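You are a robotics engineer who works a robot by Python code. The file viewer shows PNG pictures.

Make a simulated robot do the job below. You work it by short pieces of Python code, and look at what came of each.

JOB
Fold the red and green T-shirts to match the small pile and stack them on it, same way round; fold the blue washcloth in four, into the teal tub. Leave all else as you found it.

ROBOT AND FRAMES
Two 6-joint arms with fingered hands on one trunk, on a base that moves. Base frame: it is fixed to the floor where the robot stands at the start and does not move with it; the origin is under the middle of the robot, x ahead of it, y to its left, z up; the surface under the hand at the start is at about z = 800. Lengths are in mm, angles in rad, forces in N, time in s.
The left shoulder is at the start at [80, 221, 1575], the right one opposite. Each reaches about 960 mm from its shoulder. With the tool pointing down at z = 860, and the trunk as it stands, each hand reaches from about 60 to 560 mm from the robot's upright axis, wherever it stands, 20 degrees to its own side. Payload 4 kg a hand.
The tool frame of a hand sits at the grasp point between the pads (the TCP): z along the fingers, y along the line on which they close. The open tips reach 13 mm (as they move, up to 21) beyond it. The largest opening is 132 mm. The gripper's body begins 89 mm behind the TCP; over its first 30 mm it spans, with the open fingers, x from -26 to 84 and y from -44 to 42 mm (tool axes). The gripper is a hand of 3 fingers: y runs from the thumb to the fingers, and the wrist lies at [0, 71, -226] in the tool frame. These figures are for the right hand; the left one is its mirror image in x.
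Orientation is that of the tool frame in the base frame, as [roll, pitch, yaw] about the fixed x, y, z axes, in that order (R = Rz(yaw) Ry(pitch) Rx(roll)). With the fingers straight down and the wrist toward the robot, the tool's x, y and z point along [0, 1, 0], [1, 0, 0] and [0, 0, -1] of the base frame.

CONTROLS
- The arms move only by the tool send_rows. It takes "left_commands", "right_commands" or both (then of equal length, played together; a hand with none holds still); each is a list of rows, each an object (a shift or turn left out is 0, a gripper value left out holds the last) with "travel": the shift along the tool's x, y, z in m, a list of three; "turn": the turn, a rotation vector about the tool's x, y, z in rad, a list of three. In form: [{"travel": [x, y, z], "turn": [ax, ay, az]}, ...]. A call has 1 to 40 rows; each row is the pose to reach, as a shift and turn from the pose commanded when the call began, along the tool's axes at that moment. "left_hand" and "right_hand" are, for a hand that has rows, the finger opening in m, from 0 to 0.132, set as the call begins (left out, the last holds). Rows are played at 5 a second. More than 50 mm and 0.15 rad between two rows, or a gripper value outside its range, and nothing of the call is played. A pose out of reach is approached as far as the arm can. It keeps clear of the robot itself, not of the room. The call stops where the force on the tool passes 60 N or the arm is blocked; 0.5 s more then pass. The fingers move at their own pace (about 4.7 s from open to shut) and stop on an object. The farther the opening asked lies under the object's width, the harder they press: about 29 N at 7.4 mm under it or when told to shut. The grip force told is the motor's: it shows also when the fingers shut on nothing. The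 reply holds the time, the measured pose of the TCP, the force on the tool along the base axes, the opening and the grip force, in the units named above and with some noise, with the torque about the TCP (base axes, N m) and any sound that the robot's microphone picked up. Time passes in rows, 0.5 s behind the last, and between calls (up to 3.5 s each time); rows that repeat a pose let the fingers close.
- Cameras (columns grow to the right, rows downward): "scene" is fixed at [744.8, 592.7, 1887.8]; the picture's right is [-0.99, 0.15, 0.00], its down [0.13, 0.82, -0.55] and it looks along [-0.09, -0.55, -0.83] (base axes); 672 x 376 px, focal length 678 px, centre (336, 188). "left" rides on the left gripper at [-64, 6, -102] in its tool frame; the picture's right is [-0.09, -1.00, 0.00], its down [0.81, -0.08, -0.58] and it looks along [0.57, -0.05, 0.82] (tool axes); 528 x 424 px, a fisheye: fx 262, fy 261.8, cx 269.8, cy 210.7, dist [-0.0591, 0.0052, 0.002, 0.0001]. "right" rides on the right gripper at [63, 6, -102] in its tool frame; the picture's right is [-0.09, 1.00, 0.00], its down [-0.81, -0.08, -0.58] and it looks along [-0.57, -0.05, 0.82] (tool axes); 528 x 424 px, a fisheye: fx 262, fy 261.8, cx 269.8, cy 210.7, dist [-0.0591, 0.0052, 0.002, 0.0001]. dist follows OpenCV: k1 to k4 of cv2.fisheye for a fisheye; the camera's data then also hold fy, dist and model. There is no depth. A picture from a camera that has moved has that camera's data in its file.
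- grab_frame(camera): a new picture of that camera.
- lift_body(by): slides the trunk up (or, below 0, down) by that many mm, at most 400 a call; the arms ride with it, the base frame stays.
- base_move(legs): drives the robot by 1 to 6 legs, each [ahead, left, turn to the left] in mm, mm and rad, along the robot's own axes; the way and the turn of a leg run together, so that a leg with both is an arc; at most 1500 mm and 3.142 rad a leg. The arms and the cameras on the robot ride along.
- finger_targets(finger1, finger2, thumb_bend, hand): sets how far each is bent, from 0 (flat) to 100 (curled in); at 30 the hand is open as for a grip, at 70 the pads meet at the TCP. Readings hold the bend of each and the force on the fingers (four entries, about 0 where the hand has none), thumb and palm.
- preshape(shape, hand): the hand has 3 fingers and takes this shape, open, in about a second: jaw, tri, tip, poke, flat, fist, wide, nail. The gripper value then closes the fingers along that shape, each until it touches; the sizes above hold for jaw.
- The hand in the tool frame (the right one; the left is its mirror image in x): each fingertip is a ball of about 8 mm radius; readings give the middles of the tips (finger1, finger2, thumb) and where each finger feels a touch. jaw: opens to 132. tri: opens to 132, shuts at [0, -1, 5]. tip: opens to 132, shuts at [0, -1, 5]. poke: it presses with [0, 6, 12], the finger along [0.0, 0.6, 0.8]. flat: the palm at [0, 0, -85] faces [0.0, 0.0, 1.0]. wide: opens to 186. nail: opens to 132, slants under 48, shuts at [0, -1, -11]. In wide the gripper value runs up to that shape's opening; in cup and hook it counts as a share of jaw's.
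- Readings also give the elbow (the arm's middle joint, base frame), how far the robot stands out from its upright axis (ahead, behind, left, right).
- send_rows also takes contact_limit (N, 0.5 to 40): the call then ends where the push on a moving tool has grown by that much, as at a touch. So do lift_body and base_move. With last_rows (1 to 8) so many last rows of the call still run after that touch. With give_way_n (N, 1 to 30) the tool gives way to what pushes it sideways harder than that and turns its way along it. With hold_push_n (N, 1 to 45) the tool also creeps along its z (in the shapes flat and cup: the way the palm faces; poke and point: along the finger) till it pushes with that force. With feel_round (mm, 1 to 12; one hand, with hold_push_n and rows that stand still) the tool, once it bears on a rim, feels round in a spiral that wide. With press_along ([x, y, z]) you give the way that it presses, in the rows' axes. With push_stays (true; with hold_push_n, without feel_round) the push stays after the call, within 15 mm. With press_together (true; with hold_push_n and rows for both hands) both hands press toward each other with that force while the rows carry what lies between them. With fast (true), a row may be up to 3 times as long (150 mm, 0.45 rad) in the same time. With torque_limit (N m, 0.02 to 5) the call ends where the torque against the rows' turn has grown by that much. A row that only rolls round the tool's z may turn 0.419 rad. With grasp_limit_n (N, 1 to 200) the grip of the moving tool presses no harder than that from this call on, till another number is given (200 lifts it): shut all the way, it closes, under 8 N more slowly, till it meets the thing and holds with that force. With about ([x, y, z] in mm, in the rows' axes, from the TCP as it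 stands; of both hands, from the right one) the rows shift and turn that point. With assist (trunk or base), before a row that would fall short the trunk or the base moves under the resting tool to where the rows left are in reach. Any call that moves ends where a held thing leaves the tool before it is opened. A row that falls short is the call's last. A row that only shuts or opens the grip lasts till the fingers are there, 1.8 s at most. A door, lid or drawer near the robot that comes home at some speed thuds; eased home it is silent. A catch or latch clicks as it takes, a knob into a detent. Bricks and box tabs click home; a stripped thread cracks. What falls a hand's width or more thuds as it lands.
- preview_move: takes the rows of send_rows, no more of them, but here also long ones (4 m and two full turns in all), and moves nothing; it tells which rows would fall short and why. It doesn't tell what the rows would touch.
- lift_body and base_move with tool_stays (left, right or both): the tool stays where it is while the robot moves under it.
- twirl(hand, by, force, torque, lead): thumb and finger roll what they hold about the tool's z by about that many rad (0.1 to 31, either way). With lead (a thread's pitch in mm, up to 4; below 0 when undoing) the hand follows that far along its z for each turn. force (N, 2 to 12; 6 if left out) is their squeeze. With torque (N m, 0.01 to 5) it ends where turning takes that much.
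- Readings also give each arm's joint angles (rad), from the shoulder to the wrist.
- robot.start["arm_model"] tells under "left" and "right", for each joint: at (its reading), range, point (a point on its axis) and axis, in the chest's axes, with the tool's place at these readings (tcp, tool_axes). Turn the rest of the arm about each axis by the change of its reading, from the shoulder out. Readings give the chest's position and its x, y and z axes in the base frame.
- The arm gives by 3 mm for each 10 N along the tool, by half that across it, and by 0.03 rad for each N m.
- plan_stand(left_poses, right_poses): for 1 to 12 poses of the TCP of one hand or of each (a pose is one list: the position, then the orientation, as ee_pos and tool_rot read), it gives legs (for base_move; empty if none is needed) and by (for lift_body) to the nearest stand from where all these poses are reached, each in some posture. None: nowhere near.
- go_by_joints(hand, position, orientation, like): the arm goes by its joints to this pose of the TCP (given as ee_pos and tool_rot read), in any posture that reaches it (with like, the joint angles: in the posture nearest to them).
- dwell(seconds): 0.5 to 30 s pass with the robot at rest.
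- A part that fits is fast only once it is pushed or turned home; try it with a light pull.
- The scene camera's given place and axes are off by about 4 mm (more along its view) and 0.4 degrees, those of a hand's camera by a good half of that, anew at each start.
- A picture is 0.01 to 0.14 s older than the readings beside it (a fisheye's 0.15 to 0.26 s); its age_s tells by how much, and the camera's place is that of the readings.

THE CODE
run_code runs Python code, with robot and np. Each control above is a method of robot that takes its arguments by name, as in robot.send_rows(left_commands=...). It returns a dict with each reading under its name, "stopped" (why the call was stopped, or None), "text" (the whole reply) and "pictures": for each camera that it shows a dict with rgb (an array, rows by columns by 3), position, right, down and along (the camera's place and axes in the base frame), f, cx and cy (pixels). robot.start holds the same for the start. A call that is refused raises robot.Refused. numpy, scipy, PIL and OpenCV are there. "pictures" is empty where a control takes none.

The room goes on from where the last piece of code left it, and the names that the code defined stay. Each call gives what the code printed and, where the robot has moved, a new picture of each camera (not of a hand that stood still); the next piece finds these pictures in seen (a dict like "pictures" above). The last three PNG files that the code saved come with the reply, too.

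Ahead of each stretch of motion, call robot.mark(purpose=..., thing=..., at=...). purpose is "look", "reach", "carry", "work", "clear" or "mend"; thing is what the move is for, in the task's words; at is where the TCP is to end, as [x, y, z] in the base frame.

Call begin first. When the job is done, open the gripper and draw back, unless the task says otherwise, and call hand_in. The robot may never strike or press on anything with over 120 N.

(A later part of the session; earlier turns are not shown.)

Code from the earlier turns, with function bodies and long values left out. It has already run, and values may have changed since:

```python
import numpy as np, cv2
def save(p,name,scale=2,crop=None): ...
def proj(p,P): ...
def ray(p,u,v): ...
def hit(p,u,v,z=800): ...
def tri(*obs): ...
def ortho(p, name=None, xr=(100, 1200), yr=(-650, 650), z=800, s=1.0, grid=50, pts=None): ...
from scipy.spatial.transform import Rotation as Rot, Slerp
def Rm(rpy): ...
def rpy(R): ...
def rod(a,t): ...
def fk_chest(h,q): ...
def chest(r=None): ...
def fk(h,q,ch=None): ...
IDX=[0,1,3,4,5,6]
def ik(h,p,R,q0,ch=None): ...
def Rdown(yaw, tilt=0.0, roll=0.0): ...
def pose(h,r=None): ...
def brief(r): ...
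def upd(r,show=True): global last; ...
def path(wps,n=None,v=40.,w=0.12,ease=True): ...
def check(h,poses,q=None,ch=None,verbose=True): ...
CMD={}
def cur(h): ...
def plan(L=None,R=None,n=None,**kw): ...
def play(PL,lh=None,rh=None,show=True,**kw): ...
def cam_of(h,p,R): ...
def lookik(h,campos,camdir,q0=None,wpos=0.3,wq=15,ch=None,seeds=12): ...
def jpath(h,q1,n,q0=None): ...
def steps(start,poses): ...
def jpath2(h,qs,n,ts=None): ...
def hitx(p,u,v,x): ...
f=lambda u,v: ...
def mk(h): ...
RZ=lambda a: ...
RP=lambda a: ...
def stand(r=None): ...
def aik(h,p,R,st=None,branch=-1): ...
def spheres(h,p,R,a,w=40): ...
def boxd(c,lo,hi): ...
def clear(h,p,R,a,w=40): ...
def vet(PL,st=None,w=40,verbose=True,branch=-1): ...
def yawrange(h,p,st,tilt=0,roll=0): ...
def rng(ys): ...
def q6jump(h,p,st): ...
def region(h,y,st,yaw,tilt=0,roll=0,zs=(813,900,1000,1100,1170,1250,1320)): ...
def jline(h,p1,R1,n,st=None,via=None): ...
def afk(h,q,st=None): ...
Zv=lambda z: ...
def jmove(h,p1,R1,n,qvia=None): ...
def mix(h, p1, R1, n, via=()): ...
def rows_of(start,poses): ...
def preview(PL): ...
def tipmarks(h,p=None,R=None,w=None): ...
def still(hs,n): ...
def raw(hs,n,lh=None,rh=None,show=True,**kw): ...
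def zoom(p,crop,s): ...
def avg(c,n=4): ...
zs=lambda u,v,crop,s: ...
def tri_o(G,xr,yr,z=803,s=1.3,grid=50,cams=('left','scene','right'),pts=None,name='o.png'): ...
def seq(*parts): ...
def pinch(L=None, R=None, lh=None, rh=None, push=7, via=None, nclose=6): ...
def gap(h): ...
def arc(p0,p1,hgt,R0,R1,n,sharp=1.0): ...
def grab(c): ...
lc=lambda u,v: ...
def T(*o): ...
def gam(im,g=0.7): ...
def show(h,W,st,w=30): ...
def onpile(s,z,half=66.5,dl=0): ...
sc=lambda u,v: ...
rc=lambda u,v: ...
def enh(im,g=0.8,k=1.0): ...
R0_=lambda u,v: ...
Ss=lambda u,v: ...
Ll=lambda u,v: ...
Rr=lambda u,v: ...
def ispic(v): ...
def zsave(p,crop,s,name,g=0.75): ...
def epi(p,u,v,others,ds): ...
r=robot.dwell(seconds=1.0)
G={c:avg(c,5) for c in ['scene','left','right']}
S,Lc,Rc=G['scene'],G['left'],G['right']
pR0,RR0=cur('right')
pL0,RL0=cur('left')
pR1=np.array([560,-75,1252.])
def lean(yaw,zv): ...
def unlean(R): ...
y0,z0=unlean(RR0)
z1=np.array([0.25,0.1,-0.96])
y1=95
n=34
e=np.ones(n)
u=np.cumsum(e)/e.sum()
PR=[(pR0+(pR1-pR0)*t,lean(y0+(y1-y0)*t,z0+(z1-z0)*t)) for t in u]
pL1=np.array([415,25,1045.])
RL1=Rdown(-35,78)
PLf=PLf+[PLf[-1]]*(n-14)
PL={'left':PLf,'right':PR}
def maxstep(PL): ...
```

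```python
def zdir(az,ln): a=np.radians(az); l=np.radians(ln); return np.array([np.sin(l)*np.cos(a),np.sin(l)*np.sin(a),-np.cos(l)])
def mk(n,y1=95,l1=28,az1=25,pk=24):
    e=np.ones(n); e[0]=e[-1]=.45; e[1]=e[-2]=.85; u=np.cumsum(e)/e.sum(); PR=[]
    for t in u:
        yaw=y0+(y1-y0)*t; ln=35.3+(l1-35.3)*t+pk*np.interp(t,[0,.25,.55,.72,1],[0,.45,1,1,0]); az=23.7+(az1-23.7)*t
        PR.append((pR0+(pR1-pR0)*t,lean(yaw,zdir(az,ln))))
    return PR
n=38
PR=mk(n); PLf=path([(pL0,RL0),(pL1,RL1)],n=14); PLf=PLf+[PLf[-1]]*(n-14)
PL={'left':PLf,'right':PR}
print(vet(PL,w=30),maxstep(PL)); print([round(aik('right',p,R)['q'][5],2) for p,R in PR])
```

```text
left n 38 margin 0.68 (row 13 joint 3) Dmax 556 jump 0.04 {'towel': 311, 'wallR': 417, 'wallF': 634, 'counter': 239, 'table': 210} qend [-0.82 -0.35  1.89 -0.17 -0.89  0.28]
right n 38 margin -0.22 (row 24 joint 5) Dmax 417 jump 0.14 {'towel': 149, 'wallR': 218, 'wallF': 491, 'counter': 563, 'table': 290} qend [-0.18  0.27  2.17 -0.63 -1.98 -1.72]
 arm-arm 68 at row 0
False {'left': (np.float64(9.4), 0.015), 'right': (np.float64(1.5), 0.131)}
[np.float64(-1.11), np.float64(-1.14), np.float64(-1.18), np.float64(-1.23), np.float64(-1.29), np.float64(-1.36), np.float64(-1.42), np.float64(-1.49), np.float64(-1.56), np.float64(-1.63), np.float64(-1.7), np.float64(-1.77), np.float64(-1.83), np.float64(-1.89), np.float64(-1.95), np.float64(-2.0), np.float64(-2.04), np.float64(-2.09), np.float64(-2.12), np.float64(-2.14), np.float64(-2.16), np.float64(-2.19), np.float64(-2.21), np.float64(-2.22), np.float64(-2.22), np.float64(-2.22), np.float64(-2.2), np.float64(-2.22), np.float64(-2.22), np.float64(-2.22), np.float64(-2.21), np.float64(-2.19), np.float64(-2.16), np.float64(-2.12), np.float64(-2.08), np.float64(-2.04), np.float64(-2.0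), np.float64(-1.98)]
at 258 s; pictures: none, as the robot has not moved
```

```python
for P in [(560,-75,1250),(620,-75,1245)]:
    P=np.array(P,float); o=[]
    for yaw in range(-160,121,20):
        best=None
        for ln in range(0,90,2):
            c=[(aik('right',P,lean(yaw,zdir(az,ln)))['mg'],az) for az in range(-30,61,10)]
            if max(c)[0]>0.08: best=(yaw,ln,max(c)[1]); break
        o.append(best)
    print(P,o)
```

```text
[ 560.  -75. 1250.] [(-160, 4, -30), (-140, 0, 60), (-120, 2, 30), (-100, 16, 30), (-80, 32, 20), (-60, 48, 0), (-40, 58, 0), (-20, 62, 0), (0, 64, 0), (20, 64, 10), (40, 60, 10), (60, 52, 10), (80, 40, 0), (100, 22, -20), (120, 8, -20)]
[ 620.  -75. 1245.] [(-160, 0, 60), (-140, 0, 60), (-120, 0, 60), (-100, 8, 30), (-80, 26, 20), (-60, 44, 10), (-40, 54, 0), (-20, 60, 0), (0, 62, 0), (20, 62, 10), (40, 58, 10), (60, 48, 0), (80, 34, -10), (100, 16, -20), (120, 0, 60)]
at 258 s; pictures: none, as the robot has not moved
```

```python
from scipy.interpolate import PchipInterpolator as PC
pR1=np.array([590,-70,1248.]); y1=105
lnf=PC([y0,-100,-60,-20,10,40,80,105],[35.3,40,52,65,67,62,42,24]); azf=PC([y0,-60,40,105],[23.7,10,5,-5])
ys=np.linspace(y0,y1,400); W=[(pR0+(pR1-pR0)*min(1,(y-y0)/(y1-y0)*1.5),lean(y,zdir(float(azf(y)),float(lnf(y))))) for y in ys]
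def resample(W,n,v=40.,w=0.12):
    d=np.array([max(np.linalg.norm(a[0]-b[0])/v,Rot.from_matrix(a[1]@b[1].T).magnitude()/w,1e-6) for a,b in zip(W,W[1:])]); s=np.r_[0,np.cumsum(d)]
    e=np.ones(n); e[0]=e[-1]=.45; e[1]=e[-2]=.85; u=np.cumsum(e)/e.sum()*s[-1]
    return [W[min(len(W)-1,int(np.argmin(np.abs(s-x))))] for x in u]
n=35; PR=resample(W,n)
pL1=np.array([440,28,1045.]); RL1=Rdown(-35,78)
PLf=path([(pL0,RL0),(pL1,RL1)],n=14); PLf=PLf+[PLf[-1]]*(n-14)
PL={'left':PLf,'right':PR}
ok=vet(PL,w=30); ms=maxstep(PL); print(ok,ms)
if ok and ms['right'][1]<0.149 and preview(PL):
    robot.mark(purpose='work',thing='green T-shirt (turn its hem opening to the left hand)',at=[590,-70,1248])
    r=play(PL); r=robot.dwell(seconds=1.5); upd(r,False)
    G={c:avg(c,3) for c in ['scene','left','right']}
    zsave(G['left'],(20,20,480,400),3,'z1.png'); zsave(G['scene'],(280,0,480,280),4,'z2.png'); zsave(G['right'],(60,0,480,320),3,'z3.png');
```

```text
left n 35 margin 0.71 (row 13 joint 3) Dmax 556 jump 0.05 {'towel': 287, 'wallR': 417, 'wallF': 612, 'counter': 240, 'table': 210} qend [-0.74 -0.31  1.86 -0.11 -0.89  0.18]
right n 35 margin 0.14 (row 14 joint 5) Dmax 445 jump 0.17 {'towel': 121, 'wallR': 253, 'wallF': 462, 'counter': 548, 'table': 290} qend [-0.3   0.32  2.03 -0.89 -1.82 -1.87]
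 arm-arm 67 at row 0
True {'left': (np.float64(9.8), 0.015), 'right': (np.float64(3.5), 0.161)}
at 258 s; pictures: none, as the robot has not moved
```

```python
n=40; PR=resample(W,n)
PLf=path([(pL0,RL0),(pL1,RL1)],n=14); PLf=PLf+[PLf[-1]]*(n-14)
PL={'left':PLf,'right':PR}
ok=vet(PL,w=30); ms=maxstep(PL); print(ok,ms)
if ok and ms['right'][1]<0.149 and preview(PL):
    robot.mark(purpose='work',thing='green T-shirt (turn its hem opening to the left hand)',at=[590,-70,1248])
    r=play(PL); r=robot.dwell(seconds=1.5); upd(r,False)
    G={c:avg(c,3) for c in ['scene','left','right']}
    zsave(G['left'],(20,20,480,400),3,'z1.png'); zsave(G['scene'],(280,0,480,280),4,'z2.png'); zsave(G['right'],(60,0,480,320),3,'z3.png');
```

```text
left n 40 margin 0.71 (row 13 joint 3) Dmax 556 jump 0.05 {'towel': 287, 'wallR': 417, 'wallF': 612, 'counter': 240, 'table': 210} qend [-0.74 -0.31  1.86 -0.11 -0.89  0.18]
right n 40 margin 0.14 (row 16 joint 5) Dmax 445 jump 0.15 {'towel': 121, 'wallR': 253, 'wallF': 462, 'counter': 548, 'table': 290} qend [-0.3   0.32  2.03 -0.89 -1.82 -1.87]
 arm-arm 68 at row 0
True {'left': (np.float64(9.8), 0.015), 'right': (np.float64(2.9), 0.143)}
preview: ['every row is in reach']
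t=266.7 stopped=None
 l p=[439.8, 28.4, 1044.9] rpy=[1.782, 0.001, 0.957] F=[-0.5, 4.1, -2.3] w=54.8 g=0.0 q=[-0.76, -0.32, 0.0, 1.86, -0.12, -0.89, 0.19]
 r p=[589.8, -69.5, 1249.4] rpy=[-2.99, 0.394, -2.855] F=[0.6, -0.6, 0.8] w=0.3 g=28.6 q=[-0.3, 0.31, 0.0, 2.05, -0.89, -1.83, -1.87]
 base [-0.5, 108.4, -0.006] chest [2.9, 106.9, 1575.4]
 left joints allow a turn about the tool's z of: [2.967, -2.618] | right joints allow a turn about the tool's z of: [0.175, -1.222]
at 269 s; pictures: scene, right, left, z1.png, z2.png, z3.png
```

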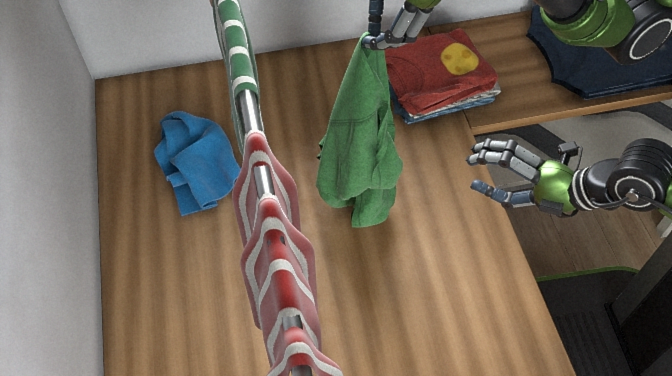

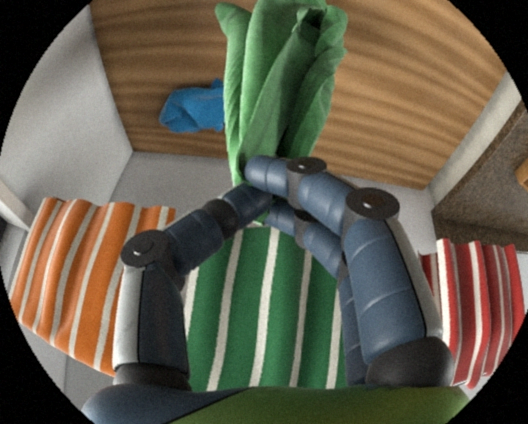

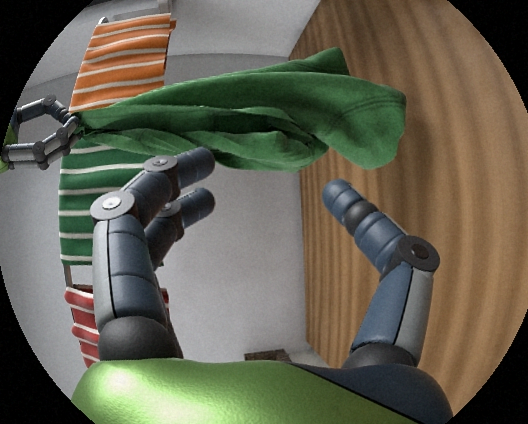

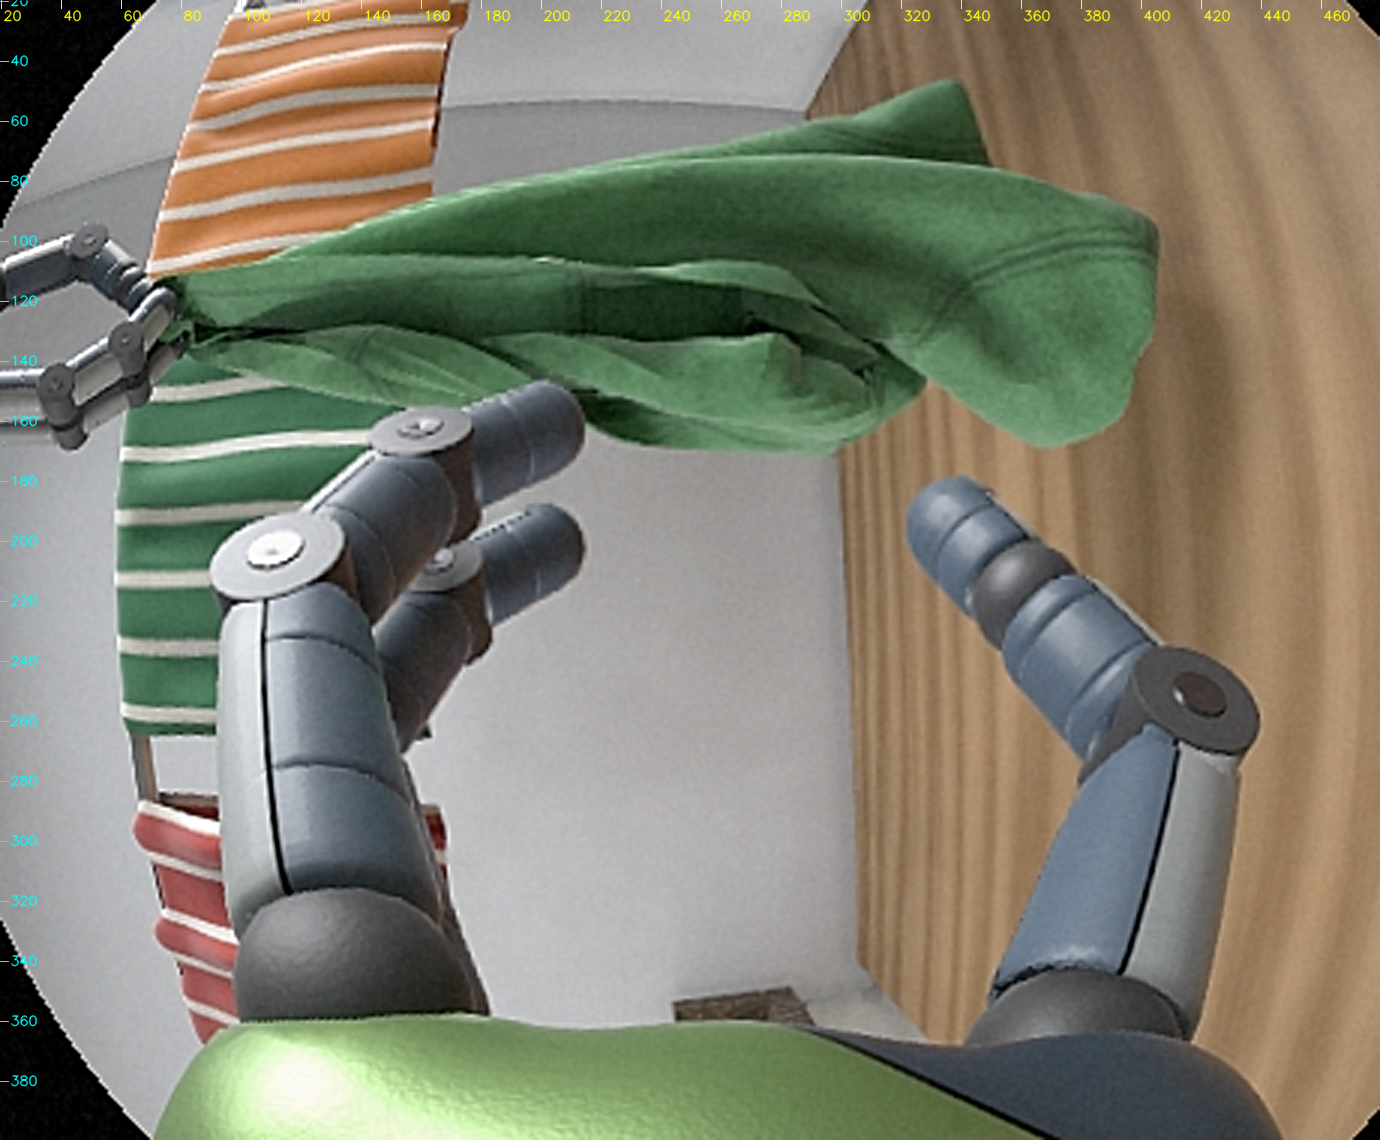

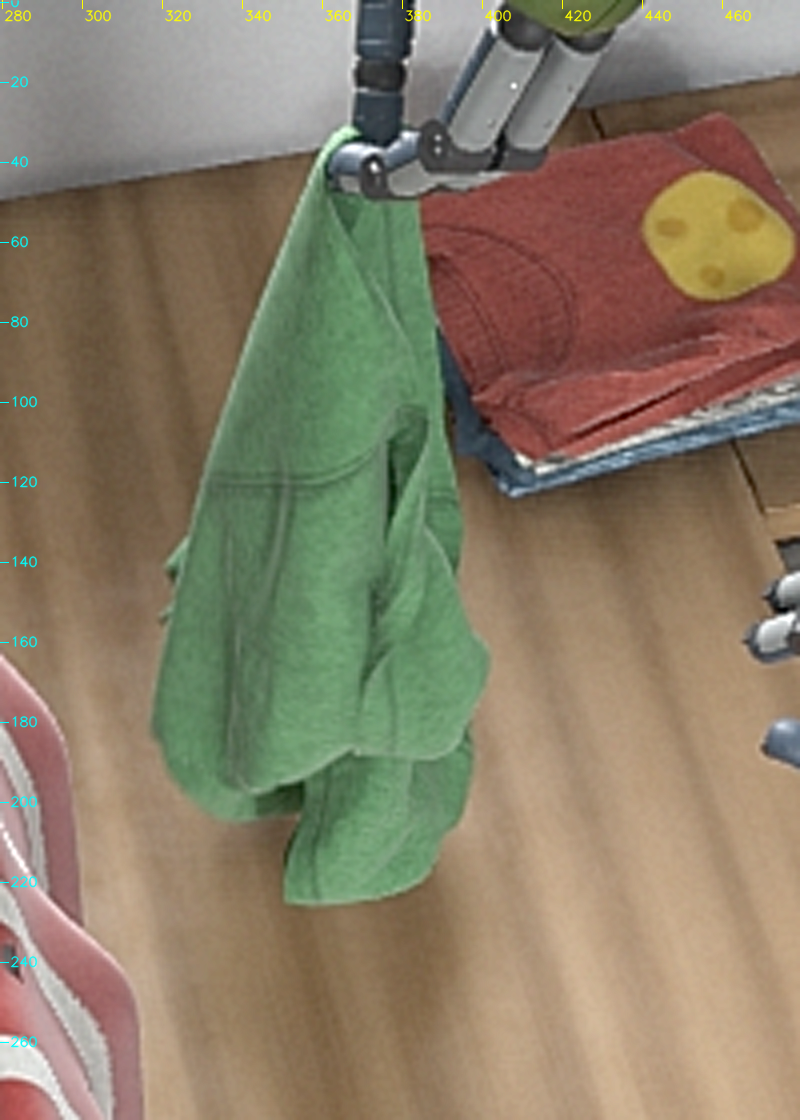

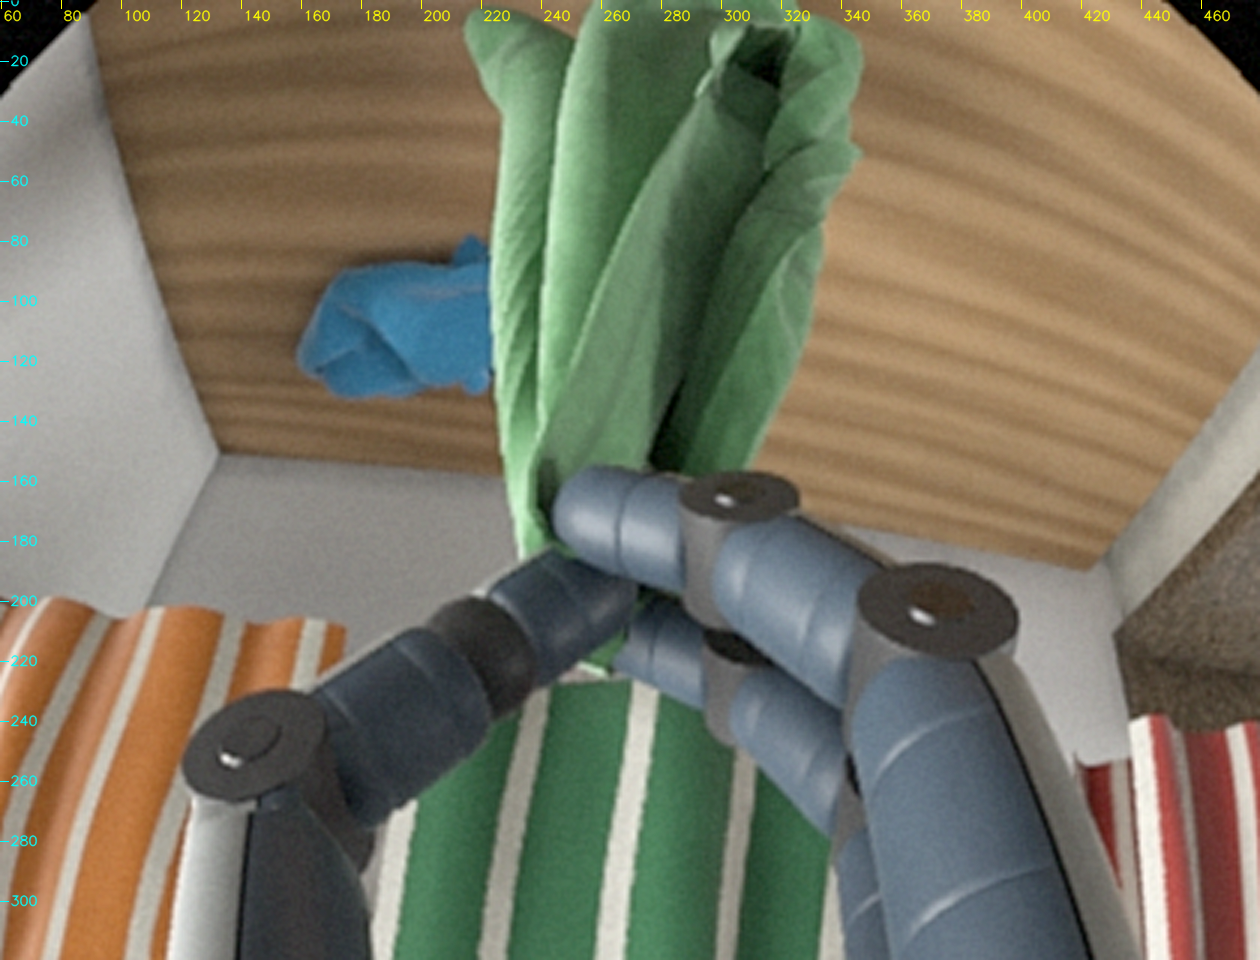

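```python
G={c:avg(c,6) for c in ['scene','left','right']}
S,Lc,Rc=G['scene'],G['left'],G['right']
zsave(Lc,(120,60,330,180),7,'z1.png',g=0.6); zsave(S,(350,80,410,200),9,'z2.png'); zsave(Rc,(210,0,360,160),7,'z3.png',g=0.9);
```

```text
at 269 s; pictures: z1.png, z2.png, z3.png
```

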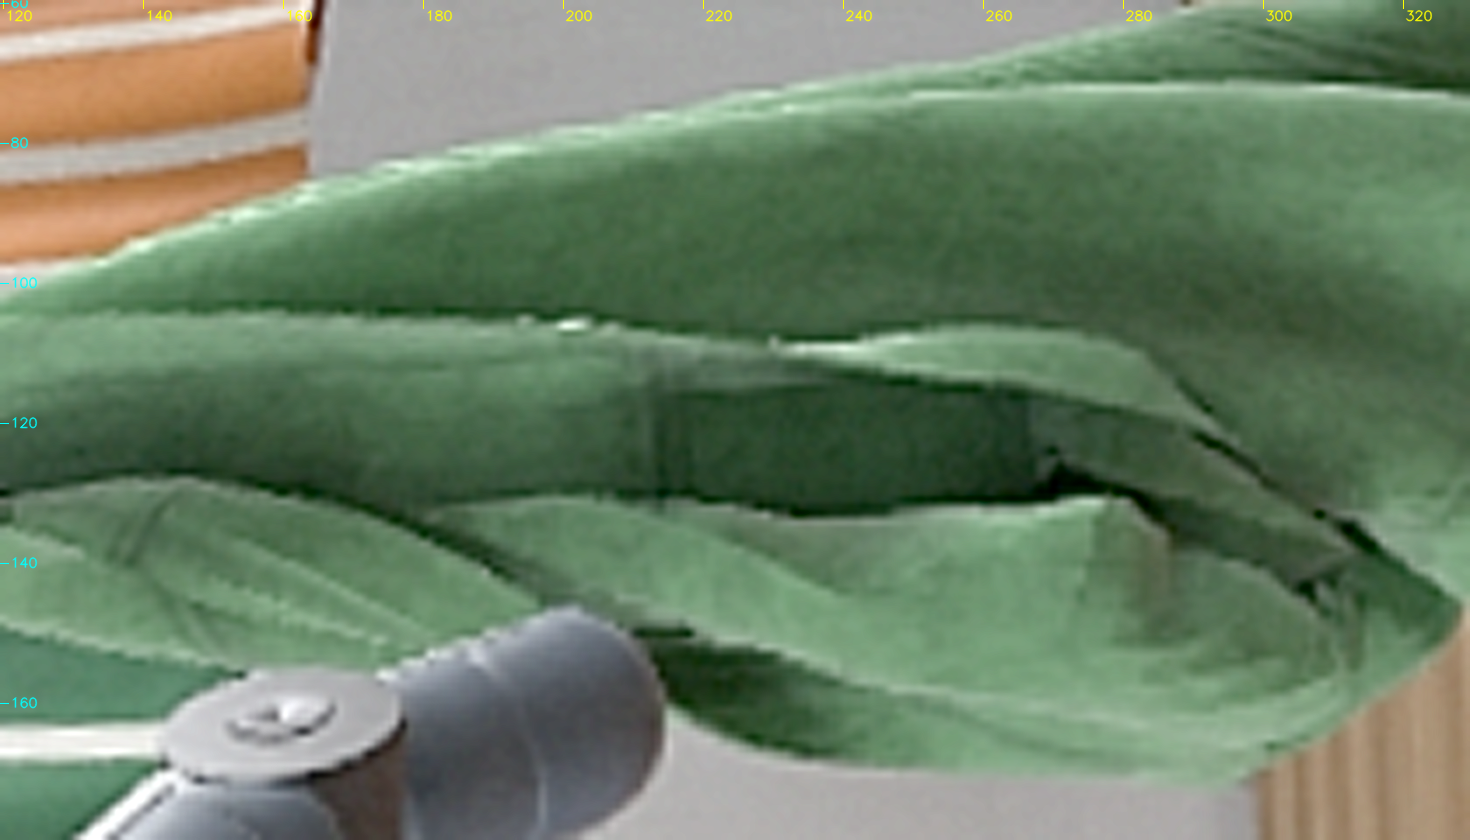

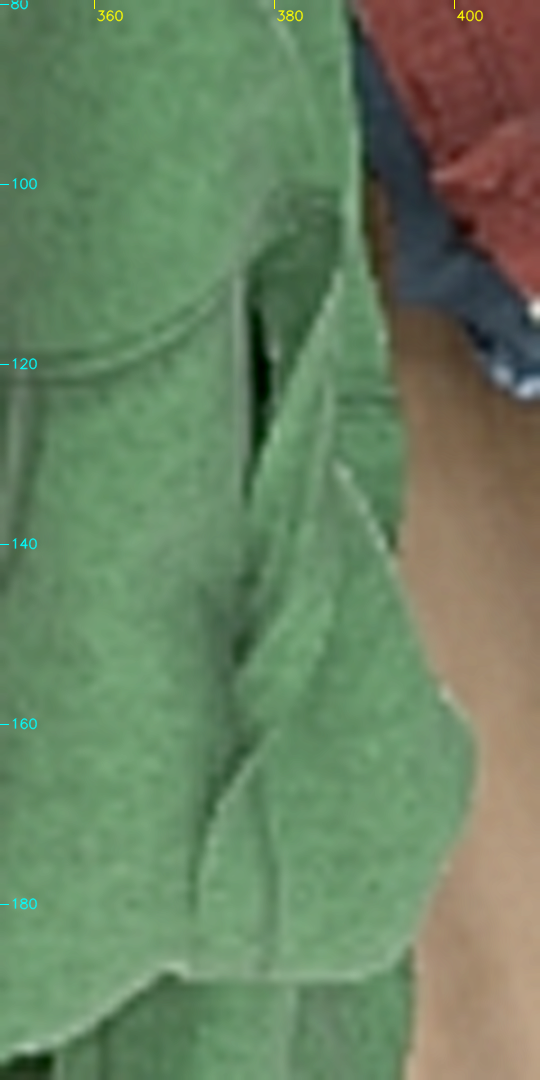

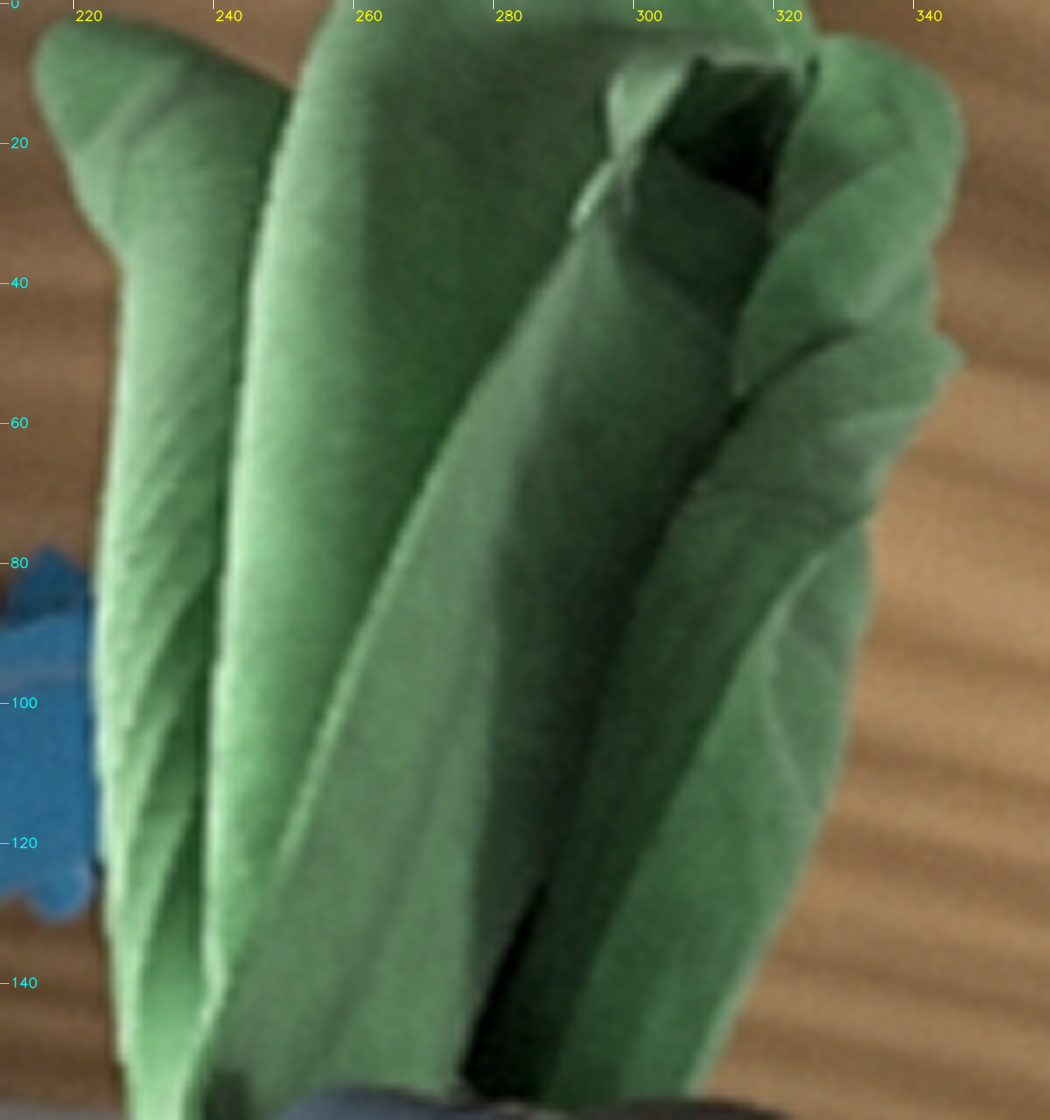

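```python
print('L seam end'); cL=T((Lc,212,107),(S,394,124)); print(proj(Rc,cL).round(), np.linalg.norm(cL-cur('right')[0]))
epi(Lc,212,107,[S,Rc],range(190,280,10))
print('seam inside'); epi(Lc,214,129,[S,Rc],range(220,320,15))
print('R seam end'); cR=T((Lc,146,129),(S,387,102),(Rc,305,71)); print(np.linalg.norm(cR-cur('right')[0]))
print('back hem at 212,131'); epi(Lc,212,131,[S,Rc],range(200,300,15))
print('fold (278,131)'); epi(Lc,278,131,[S,Rc],range(200,300,15))
print('outer wall (212,78)'); epi(Lc,212,80,[S,Rc],range(200,300,15))
```

```text
L seam end
[ 555.  -62. 1068.] [3.1 3.1]
[304.  19.] 183.06906456636716
190 [ 498.  -40. 1071.] [[434.0, 127.0], [340.0, -25.0]]
200 [ 507.  -44. 1071.] [[427.0, 126.0], [334.0, -18.0]]
210 [ 516.  -48. 1071.] [[421.0, 125.0], [327.0, -11.0]]
220 [ 526.  -52. 1071.] [[415.0, 124.0], [321.0, -4.0]]
230 [ 535.  -56. 1071.] [[408.0, 123.0], [314.0, 3.0]]
240 [ 544.  -60. 1071.] [[402.0, 121.0], [308.0, 11.0]]
250 [ 553.  -63. 1070.] [[395.0, 120.0], [302.0, 18.0]]
260 [ 562.  -67. 1070.] [[389.0, 119.0], [296.0, 25.0]]
270 [ 572.  -71. 1070.] [[383.0, 118.0], [290.0, 32.0]]
seam inside
220 [ 532.  -34. 1069.] [[413.0, 134.0], [338.0, 7.0]]
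235 [ 546.  -39. 1068.] [[403.0, 133.0], [330.0, 18.0]]
250 [ 561.  -43. 1068.] [[393.0, 132.0], [321.0, 28.0]]
265 [ 575.  -48. 1068.] [[384.0, 131.0], [314.0, 39.0]]
280 [ 589.  -52. 1068.] [[374.0, 130.0], [306.0, 50.0]]
295 [ 603.  -57. 1067.] [[364.0, 129.0], [298.0, 60.0]]
310 [ 618.  -62. 1067.] [[355.0, 128.0], [291.0, 71.0]]
R seam end
[ 576.  -52. 1137.] [1.9 5.6 5. ]
112.9028516136006
back hem at 212,131
200 [ 513.  -27. 1070.] [[426.0, 136.0], [351.0, -7.0]]
215 [ 528.  -31. 1070.] [[416.0, 134.0], [343.0, 4.0]]
230 [ 542.  -36. 1070.] [[406.0, 133.0], [334.0, 15.0]]
245 [ 556.  -40. 1070.] [[396.0, 132.0], [326.0, 26.0]]
260 [ 571.  -44. 1070.] [[387.0, 131.0], [318.0, 37.0]]
275 [ 585.  -49. 1070.] [[377.0, 130.0], [310.0, 48.0]]
290 [ 599.  -53. 1070.] [[367.0, 129.0], [303.0, 59.0]]
fold (278,131)
200 [ 507.  -25. 1021.] [[427.0, 155.0], [347.0, -17.0]]
215 [ 521.  -29. 1017.] [[417.0, 156.0], [339.0, -9.0]]
230 [ 535.  -33. 1013.] [[408.0, 156.0], [332.0, -0.0]]
245 [ 549.  -38. 1009.] [[399.0, 156.0], [325.0, 8.0]]
260 [ 562.  -42. 1006.] [[390.0, 157.0], [319.0, 16.0]]
275 [ 576.  -46. 1002.] [[380.0, 157.0], [312.0, 24.0]]
290 [590. -51. 998.] [[371.0, 157.0], [306.0, 32.0]]
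outer wall (212,78)
200 [ 498.  -63. 1072.] [[430.0, 116.0], [314.0, -31.0]]
215 [ 511.  -71. 1072.] [[421.0, 113.0], [303.0, -21.0]]
230 [ 524.  -78. 1071.] [[412.0, 111.0], [292.0, -11.0]]
245 [ 537.  -85. 1071.] [[403.0, 108.0], [281.0, -0.0]]
260 [ 551.  -92. 1071.] [[393.0, 106.0], [271.0, 10.0]]
275 [ 564.  -99. 1071.] [[384.0, 103.0], [261.0, 21.0]]
290 [ 577. -107. 1071.] [[375.0, 101.0], [252.0, 31.0]]
at 269 s; pictures: none, as the robot has not moved
```

```python
RLg=Rdown(105,0,-80); print(RLg[:,2])
cL=np.array([560,-66,1070.]); pre=cL-RLg[:,2]*48+np.array([0,-2,0])
PL={'left':mix('left',pre,RLg,16,via=[(470,-55,1072)])}
ok=vet(PL,w=30); ms=maxstep(PL); print(pre,ok,ms)
show('left',[(cL+RLg[:,2]*10,RLg)],stand(),20)
if ok and ms['left'][1]<0.149 and preview(PL):
    robot.mark(purpose='reach',thing='green T-shirt (hem corner)',at=[float(v) for v in pre.round()])
    r=play(PL,lh=22)
    G={c:avg(c,5) for c in ['scene','left','right']}
    S,Lc,Rc=G['scene'],G['left'],G['right']
    zsave(Lc,(130,40,420,330),4,'z1.png',g=0.7); zsave(S,(330,60,470,220),6,'z2.png'); zsave(Rc,(210,0,380,160),6,'z3.png',g=0.9);
```

```text
[ 0.95125124  0.254887   -0.17364818]
left n 16 margin 0.10 (row 15 joint 6) Dmax 639 jump 0.28 {'towel': 221, 'wallR': 378, 'wallF': 548, 'counter': 242, 'table': 227} qend [-1.09  0.21  1.18 -1.59 -0.65 -2.9 ]
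 arm-arm -63 at row 12
[ 514.33994036  -80.23457611 1078.33511253] True {'left': (np.float64(11.2), 0.31)}
  l [ 570.  -63. 1068.] mg 0.21 j6 D 656 q [-0.97  0.27  1.07 -1.71 -0.53 -2.79] el [ 155.  215. 1224.] W [ 337.  -53. 1107.] {}
at 269 s; pictures: none, as the robot has not moved
```

```python
def aa(pl,Rl,pr,Rr,w=25,st=None,br=-1):
    A=spheres('left',pl,Rl,aik('left',pl,Rl,st,br),w); B=spheres('right',pr,Rr,aik('right',pr,Rr,st),w)
    return min(np.linalg.norm(c1-c2)-r1-r2 for c1,r1 in A for c2,r2 in B)
pr,Rr=cur('right'); print(aik('right',pr,Rr)['el'],aik('right',pr,Rr)['W'])
for yaw in (75,85,95,105):
    for ro in (-85,-70,-55,-45):
        R=Rdown(yaw,0,ro); p=np.array([568,-64,1068.]); a=aik('left',p,R); p2=p-55*np.array([np.sin(np.radians(yaw)),-np.cos(np.radians(yaw)),0]); a2=aik('left',p2,R)
        print(yaw,ro,a['q'].round(2)[IDX],a2['q'].round(2)[IDX][3:],'aa %.0f %.0f'%(aa(p,R,pr,Rr),aa(p2,R,pr,Rr)))
print('thumb inside')
for yaw in (-110,-100,-90,-80):
    for ro in (85,70,55):
        R=Rdown(yaw,0,ro); p=np.array([568,-64,1068.]); a=aik('left',p,R)
        print(yaw,ro,a['q'].round(2)[IDX],'mg %.2f D %.0f'%(a['mg'],a['D']),'aa %.0f'%(aa(p,R,pr,Rr)))
```

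```text
[ 223.26598402  -70.758617   1231.26740587] [ 482.35053123    6.2024804  1444.2467168 ]
75 -85 [-0.73  0.09  1.25  2.21 -0.28 -0.62] [ 2.36 -0.21 -0.75] aa 107 89
75 -70 [-0.72  0.07  1.43  0.89 -0.33  0.86] [ 0.71 -0.29  1.06] aa 85 61
75 -55 [-0.69  0.13  1.52  0.56 -0.64  1.36] [ 0.47 -0.63  1.47] aa 55 43
75 -45 [-0.67  0.19  1.53  0.52 -0.84  1.51] [ 0.46 -0.85  1.6 ] aa 36 28
85 -85 [-0.83  0.12  1.2  -2.87 -0.19 -1.78] [-2.37 -0.22 -2.27] aa 78 53
85 -70 [-0.81  0.1   1.4   0.   -0.2   1.8 ] [-0.41 -0.24  2.23] aa 53 20
85 -55 [-0.77  0.15  1.5   0.19 -0.54  1.78] [ 0.04 -0.55  1.95] aa 31 11
85 -45 [-0.73  0.2   1.52  0.27 -0.75  1.82] [ 0.17 -0.76  1.94] aa 25 -3
95 -85 [-0.91  0.19  1.11 -2.12 -0.36 -2.48] [-1.93 -0.45 -2.66] aa 56 27
95 -70 [-0.89  0.16  1.33 -0.92 -0.31  2.77] [-1.04 -0.41  2.9 ] aa 28 -12
95 -55 [-0.84  0.19  1.45 -0.24 -0.53  2.26] [-0.4  -0.59  2.43] aa 14 -18
95 -45 [-0.8   0.23  1.48 -0.02 -0.71  2.17] [-0.14 -0.74  2.31] aa 6 -25
105 -85 [-0.98  0.29  0.98 -1.93 -0.58 -2.62] [-1.82 -0.69 -2.71] aa 31 16
105 -70 [-0.95  0.24  1.22 -1.22 -0.5   3.11] [-1.24 -0.62 -3.13] aa 13 -27
105 -55 [-0.9   0.25  1.36 -0.6  -0.61  2.67] [-0.71 -0.69  2.8 ] aa 6 -36
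105 -45 [-0.85  0.28  1.41 -0.31 -0.73  2.51] [-0.42 -0.79  2.65] aa -4 -35
thumb inside
-110 85 [-0.98  0.29  0.98 -1.58 -1.32  0.24] mg 0.68 D 669 aa 31
-110 70 [-0.96  0.26  1.19 -1.33 -1.32 -0.17] mg 0.68 D 636 aa 11
-110 55 [-0.93  0.3   1.29 -1.11 -1.41 -0.52] mg 0.60 D 619 aa 1
-100 85 [-1.02  0.43  0.76 -1.52 -1.53  0.32] mg 0.48 D 694 aa 5
-100 70 [-1.    0.37  1.03 -1.31 -1.52 -0.07] mg 0.49 D 661 aa -12
-100 55 [-0.96  0.4   1.15 -1.12 -1.58 -0.39] mg 0.43 D 644 aa -16
-90 85 [-1.04  0.73  0.21 -1.41 -1.68  0.59] mg -0.06 D 722 aa -44
-90 70 [-1.02  0.51  0.8  -1.27 -1.68  0.07] mg 0.33 D 690 aa -30
-90 55 [-0.98  0.51  0.97 -1.09 -1.72 -0.24] mg 0.29 D 670 aa -28
-80 85 [-1.05  0.77  0.21 -1.3  -1.83  0.59] mg -0.37 D 753 aa -58
-80 70 [-1.03  0.79  0.3  -1.16 -1.76  0.35] mg -0.04 D 720 aa -68
-80 55 [-0.99  0.66  0.71 -1.03 -1.83 -0.06] mg 0.18 D 699 aa -49
at 269 s; pictures: none, as the robot has not moved
```

```python
RLg=Rdown(80,0,-68); pg=np.array([578,-52,1068.]); pre=pg-62*zdir(-10,90)
print(aik('left',pg,RLg)['q'].round(2),aik('left',pre,RLg)['q'].round(2))
for yaw in (65,72):
  for az in (0,15,30,45):
    for ln in (48,56):
        R=lean(yaw,zdir(az,ln)); a=aik('right',pr,R)
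        print(yaw,az,ln,'mg %.2f'%a['mg'],a['el'].round(),a['W'].round(),'aa %.0f %.0f'%(aa(pg,RLg,pr,R),aa(pre,RLg,pr,R)))
```

```text
[-0.72  0.09  0.    1.44  0.61 -0.31  1.19] [-0.81 -0.05  0.    1.6   0.31 -0.28  1.5 ]
65 0 48 mg 0.09 [ 179.  -84. 1214.] [ 442.   -6. 1421.] aa 72 72
65 0 56 mg 0.23 [ 148.  -92. 1206.] [ 420.   -6. 1399.] aa 58 57
65 15 48 mg 0.08 [ 181.  -97. 1214.] [ 443.  -53. 1433.] aa 82 83
65 15 56 mg 0.24 [ 148. -103. 1206.] [ 420.  -59. 1412.] aa 68 68
65 30 48 mg 0.01 [ 197. -110. 1218.] [ 458.  -99. 1442.] aa 86 88
65 30 56 mg 0.17 [ 166. -114. 1209.] [ 436. -112. 1422.] aa 83 85
65 45 48 mg -0.09 [ 222. -124. 1228.] [ 486. -140. 1448.] aa 84 90
65 45 56 mg 0.04 [ 197. -128. 1219.] [ 467. -159. 1429.] aa 84 103
72 0 48 mg 0.16 [ 172.  -85. 1212.] [ 437.   -3. 1415.] aa 71 71
72 0 56 mg 0.30 [ 141.  -93. 1205.] [ 415.   -3. 1392.] aa 56 55
72 15 48 mg 0.15 [ 174.  -97. 1212.] [ 438.  -49. 1428.] aa 80 81
72 15 56 mg 0.31 [ 140. -103. 1204.] [ 415.  -55. 1406.] aa 66 66
72 30 48 mg 0.09 [ 189. -109. 1216.] [ 452.  -95. 1438.] aa 89 91
72 30 56 mg 0.24 [ 158. -113. 1207.] [ 430. -108. 1418.] aa 80 82
72 45 48 mg -0.02 [ 215. -122. 1225.] [ 479. -136. 1446.] aa 87 91
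72 45 56 mg 0.11 [ 189. -126. 1216.] [ 460. -155. 1426.] aa 86 103
at 269 s; pictures: none, as the robot has not moved
```

```python
RLg=Rdown(80,0,-68); pre=np.array([510,-42,1082.])
n=17
PL={'left':mix('left',pre,RLg,n,via=[(470,-20,1070)]),'right':path([cur('right'),(np.array([590,-70,1249.]),lean(70,zdir(20,48)))],n=10)}
PL['right']+= [PL['right'][-1]]*(n-10)
ok=vet(PL,w=30); ms=maxstep(PL); print(pre,ok,ms)
if ok and ms['left'][1]<0.149 and ms['right'][1]<0.149 and preview(PL):
    robot.mark(purpose='reach',thing='green T-shirt (hem corner)',at=[float(v) for v in pre.round()])
    r=play(PL,lh=22)
    G={c:avg(c,5) for c in ['scene','left','right']}
    G={c:avg(c,5) for c in ['scene','left','right']}
    S,Lc,Rc=G['scene'],G['left'],G['right']
    zsave(Lc,(130,40,420,330),4,'z1.png',g=0.7); zsave(S,(330,60,470,220),6,'z2.png'); zsave(Rc,(180,0,450,220),4,'z3.png',g=0.9);
```

```text
left n 17 margin 0.72 (row 0 joint 3) Dmax 541 jump 0.12 {'towel': 217, 'wallR': 439, 'wallF': 544, 'counter': 240, 'table': 226} qend [-0.83 -0.07  1.66  0.23 -0.32  1.59]
right n 17 margin 0.10 (row 6 joint 5) Dmax 441 jump 0.09 {'towel': 126, 'wallR': 360, 'wallF': 467, 'counter': 550, 'table': 311} qend [-0.14  0.18  2.19 -0.46 -1.9  -1.12]
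 arm-arm 73 at row 12
[ 510.  -42. 1082.] True {'left': (np.float64(7.5), 0.116), 'right': (np.float64(0.1), 0.097)}
preview: ['every row is in reach']
t=272.9 stopped=None
 l p=[510.1, -41.6, 1082.2] rpy=[-3.128, 1.187, 2.982] F=[-1.1, 3.1, -0.8] w=22.0 g=0.1 q=[-0.84, -0.08, 0.0, 1.67, 0.2, -0.31, 1.61]
 r p=[590.2, -69.6, 1250.1] rpy=[2.527, 0.609, 2.596] F=[2.9, -1.1, 1.5] w=0.0 g=28.9 q=[-0.14, 0.18, 0.0, 2.21, -0.47, -1.9, -1.12]
 base [-0.5, 108.4, -0.006] chest [3.1, 106.1, 1575.4]
 left joints allow a turn about the tool's z of: [1.745, -0.175] | right joints allow a turn about the tool's z of: [0.175, -1.745]
at 275 s; pictures: scene, right, left, z1.png, z2.png, z3.png
```

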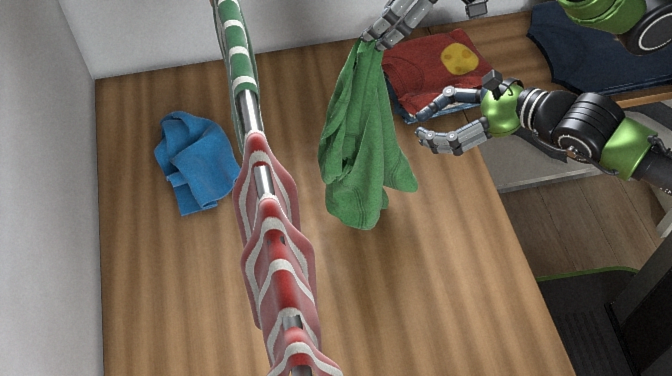

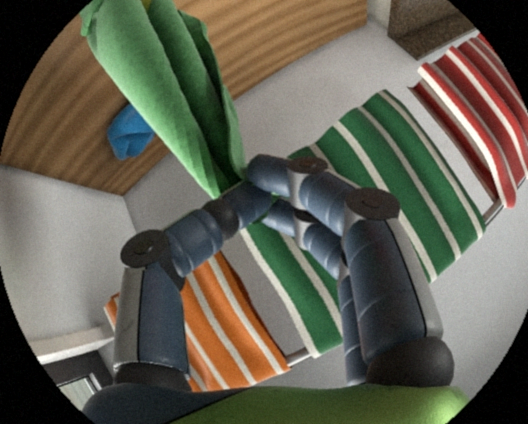

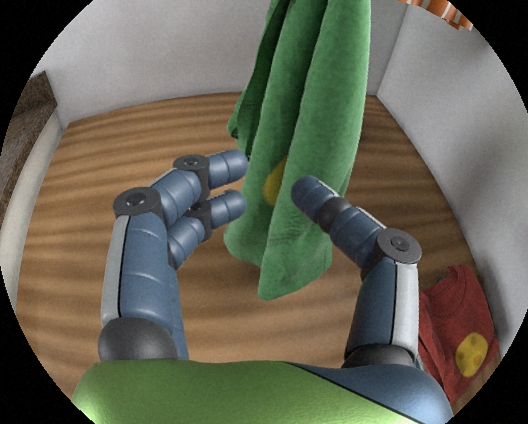

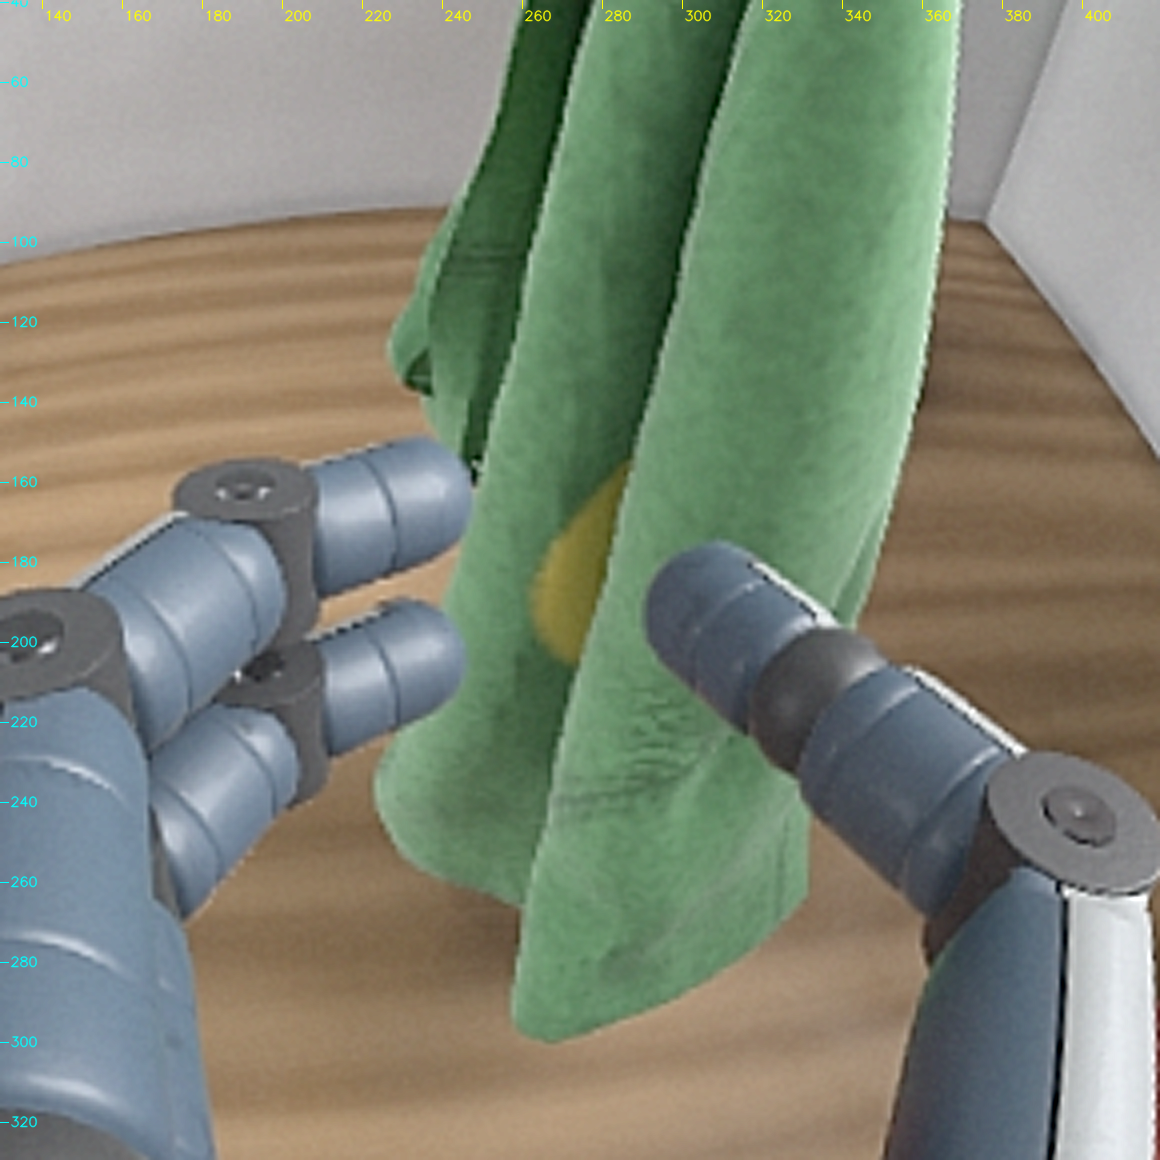

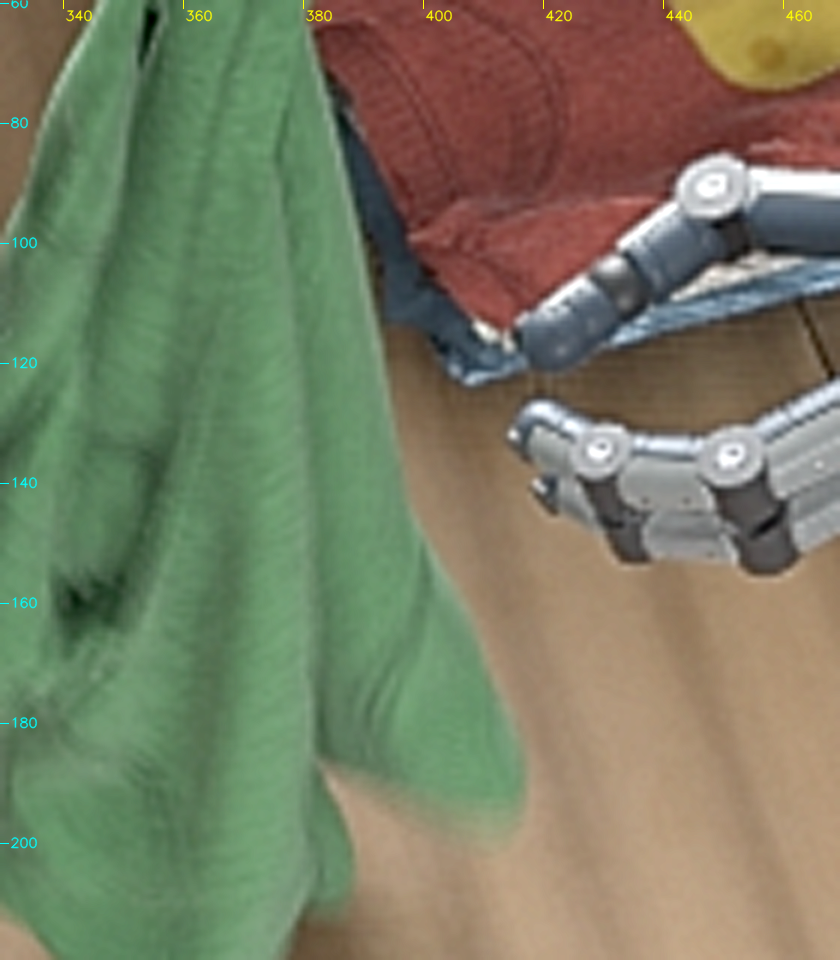

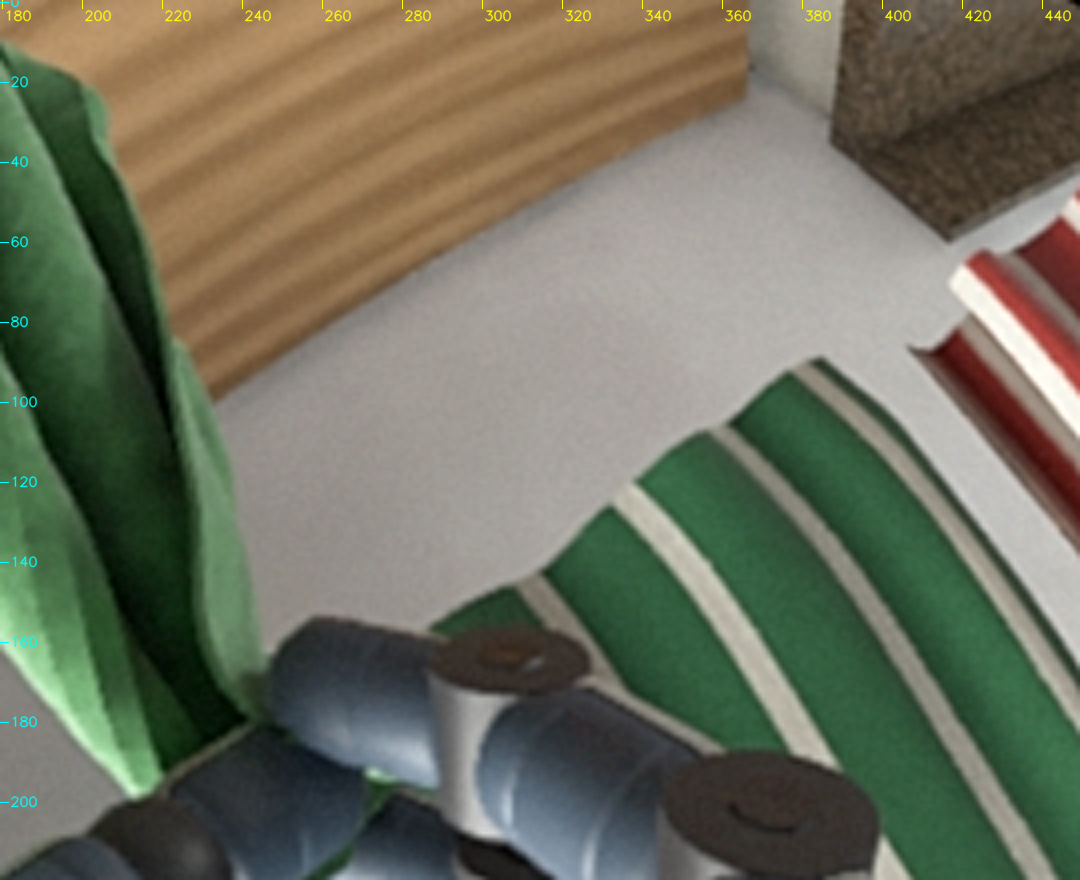

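```python
a=grab('scene'); b=grab('scene'); print(np.abs(a['rgb'].astype(int)-b['rgb'].astype(int))[40:240,310:420].mean(), np.abs(a['rgb'].astype(int)-b['rgb'].astype(int))[240:370,350:500].mean())
G={c:avg(c,5) for c in ['scene','left','right']}
S,Lc,Rc=G['scene'],G['left'],G['right']
zsave(Lc,(170,0,400,310),4,'z1.png',g=0.7); zsave(S,(300,30,470,240),6,'z2.png'); zsave(Rc,(60,0,330,230),4,'z3.png',g=0.9);
```

```text
2.3476060606060605 2.3494017094017092
at 275 s; pictures: z1.png, z2.png, z3.png
```

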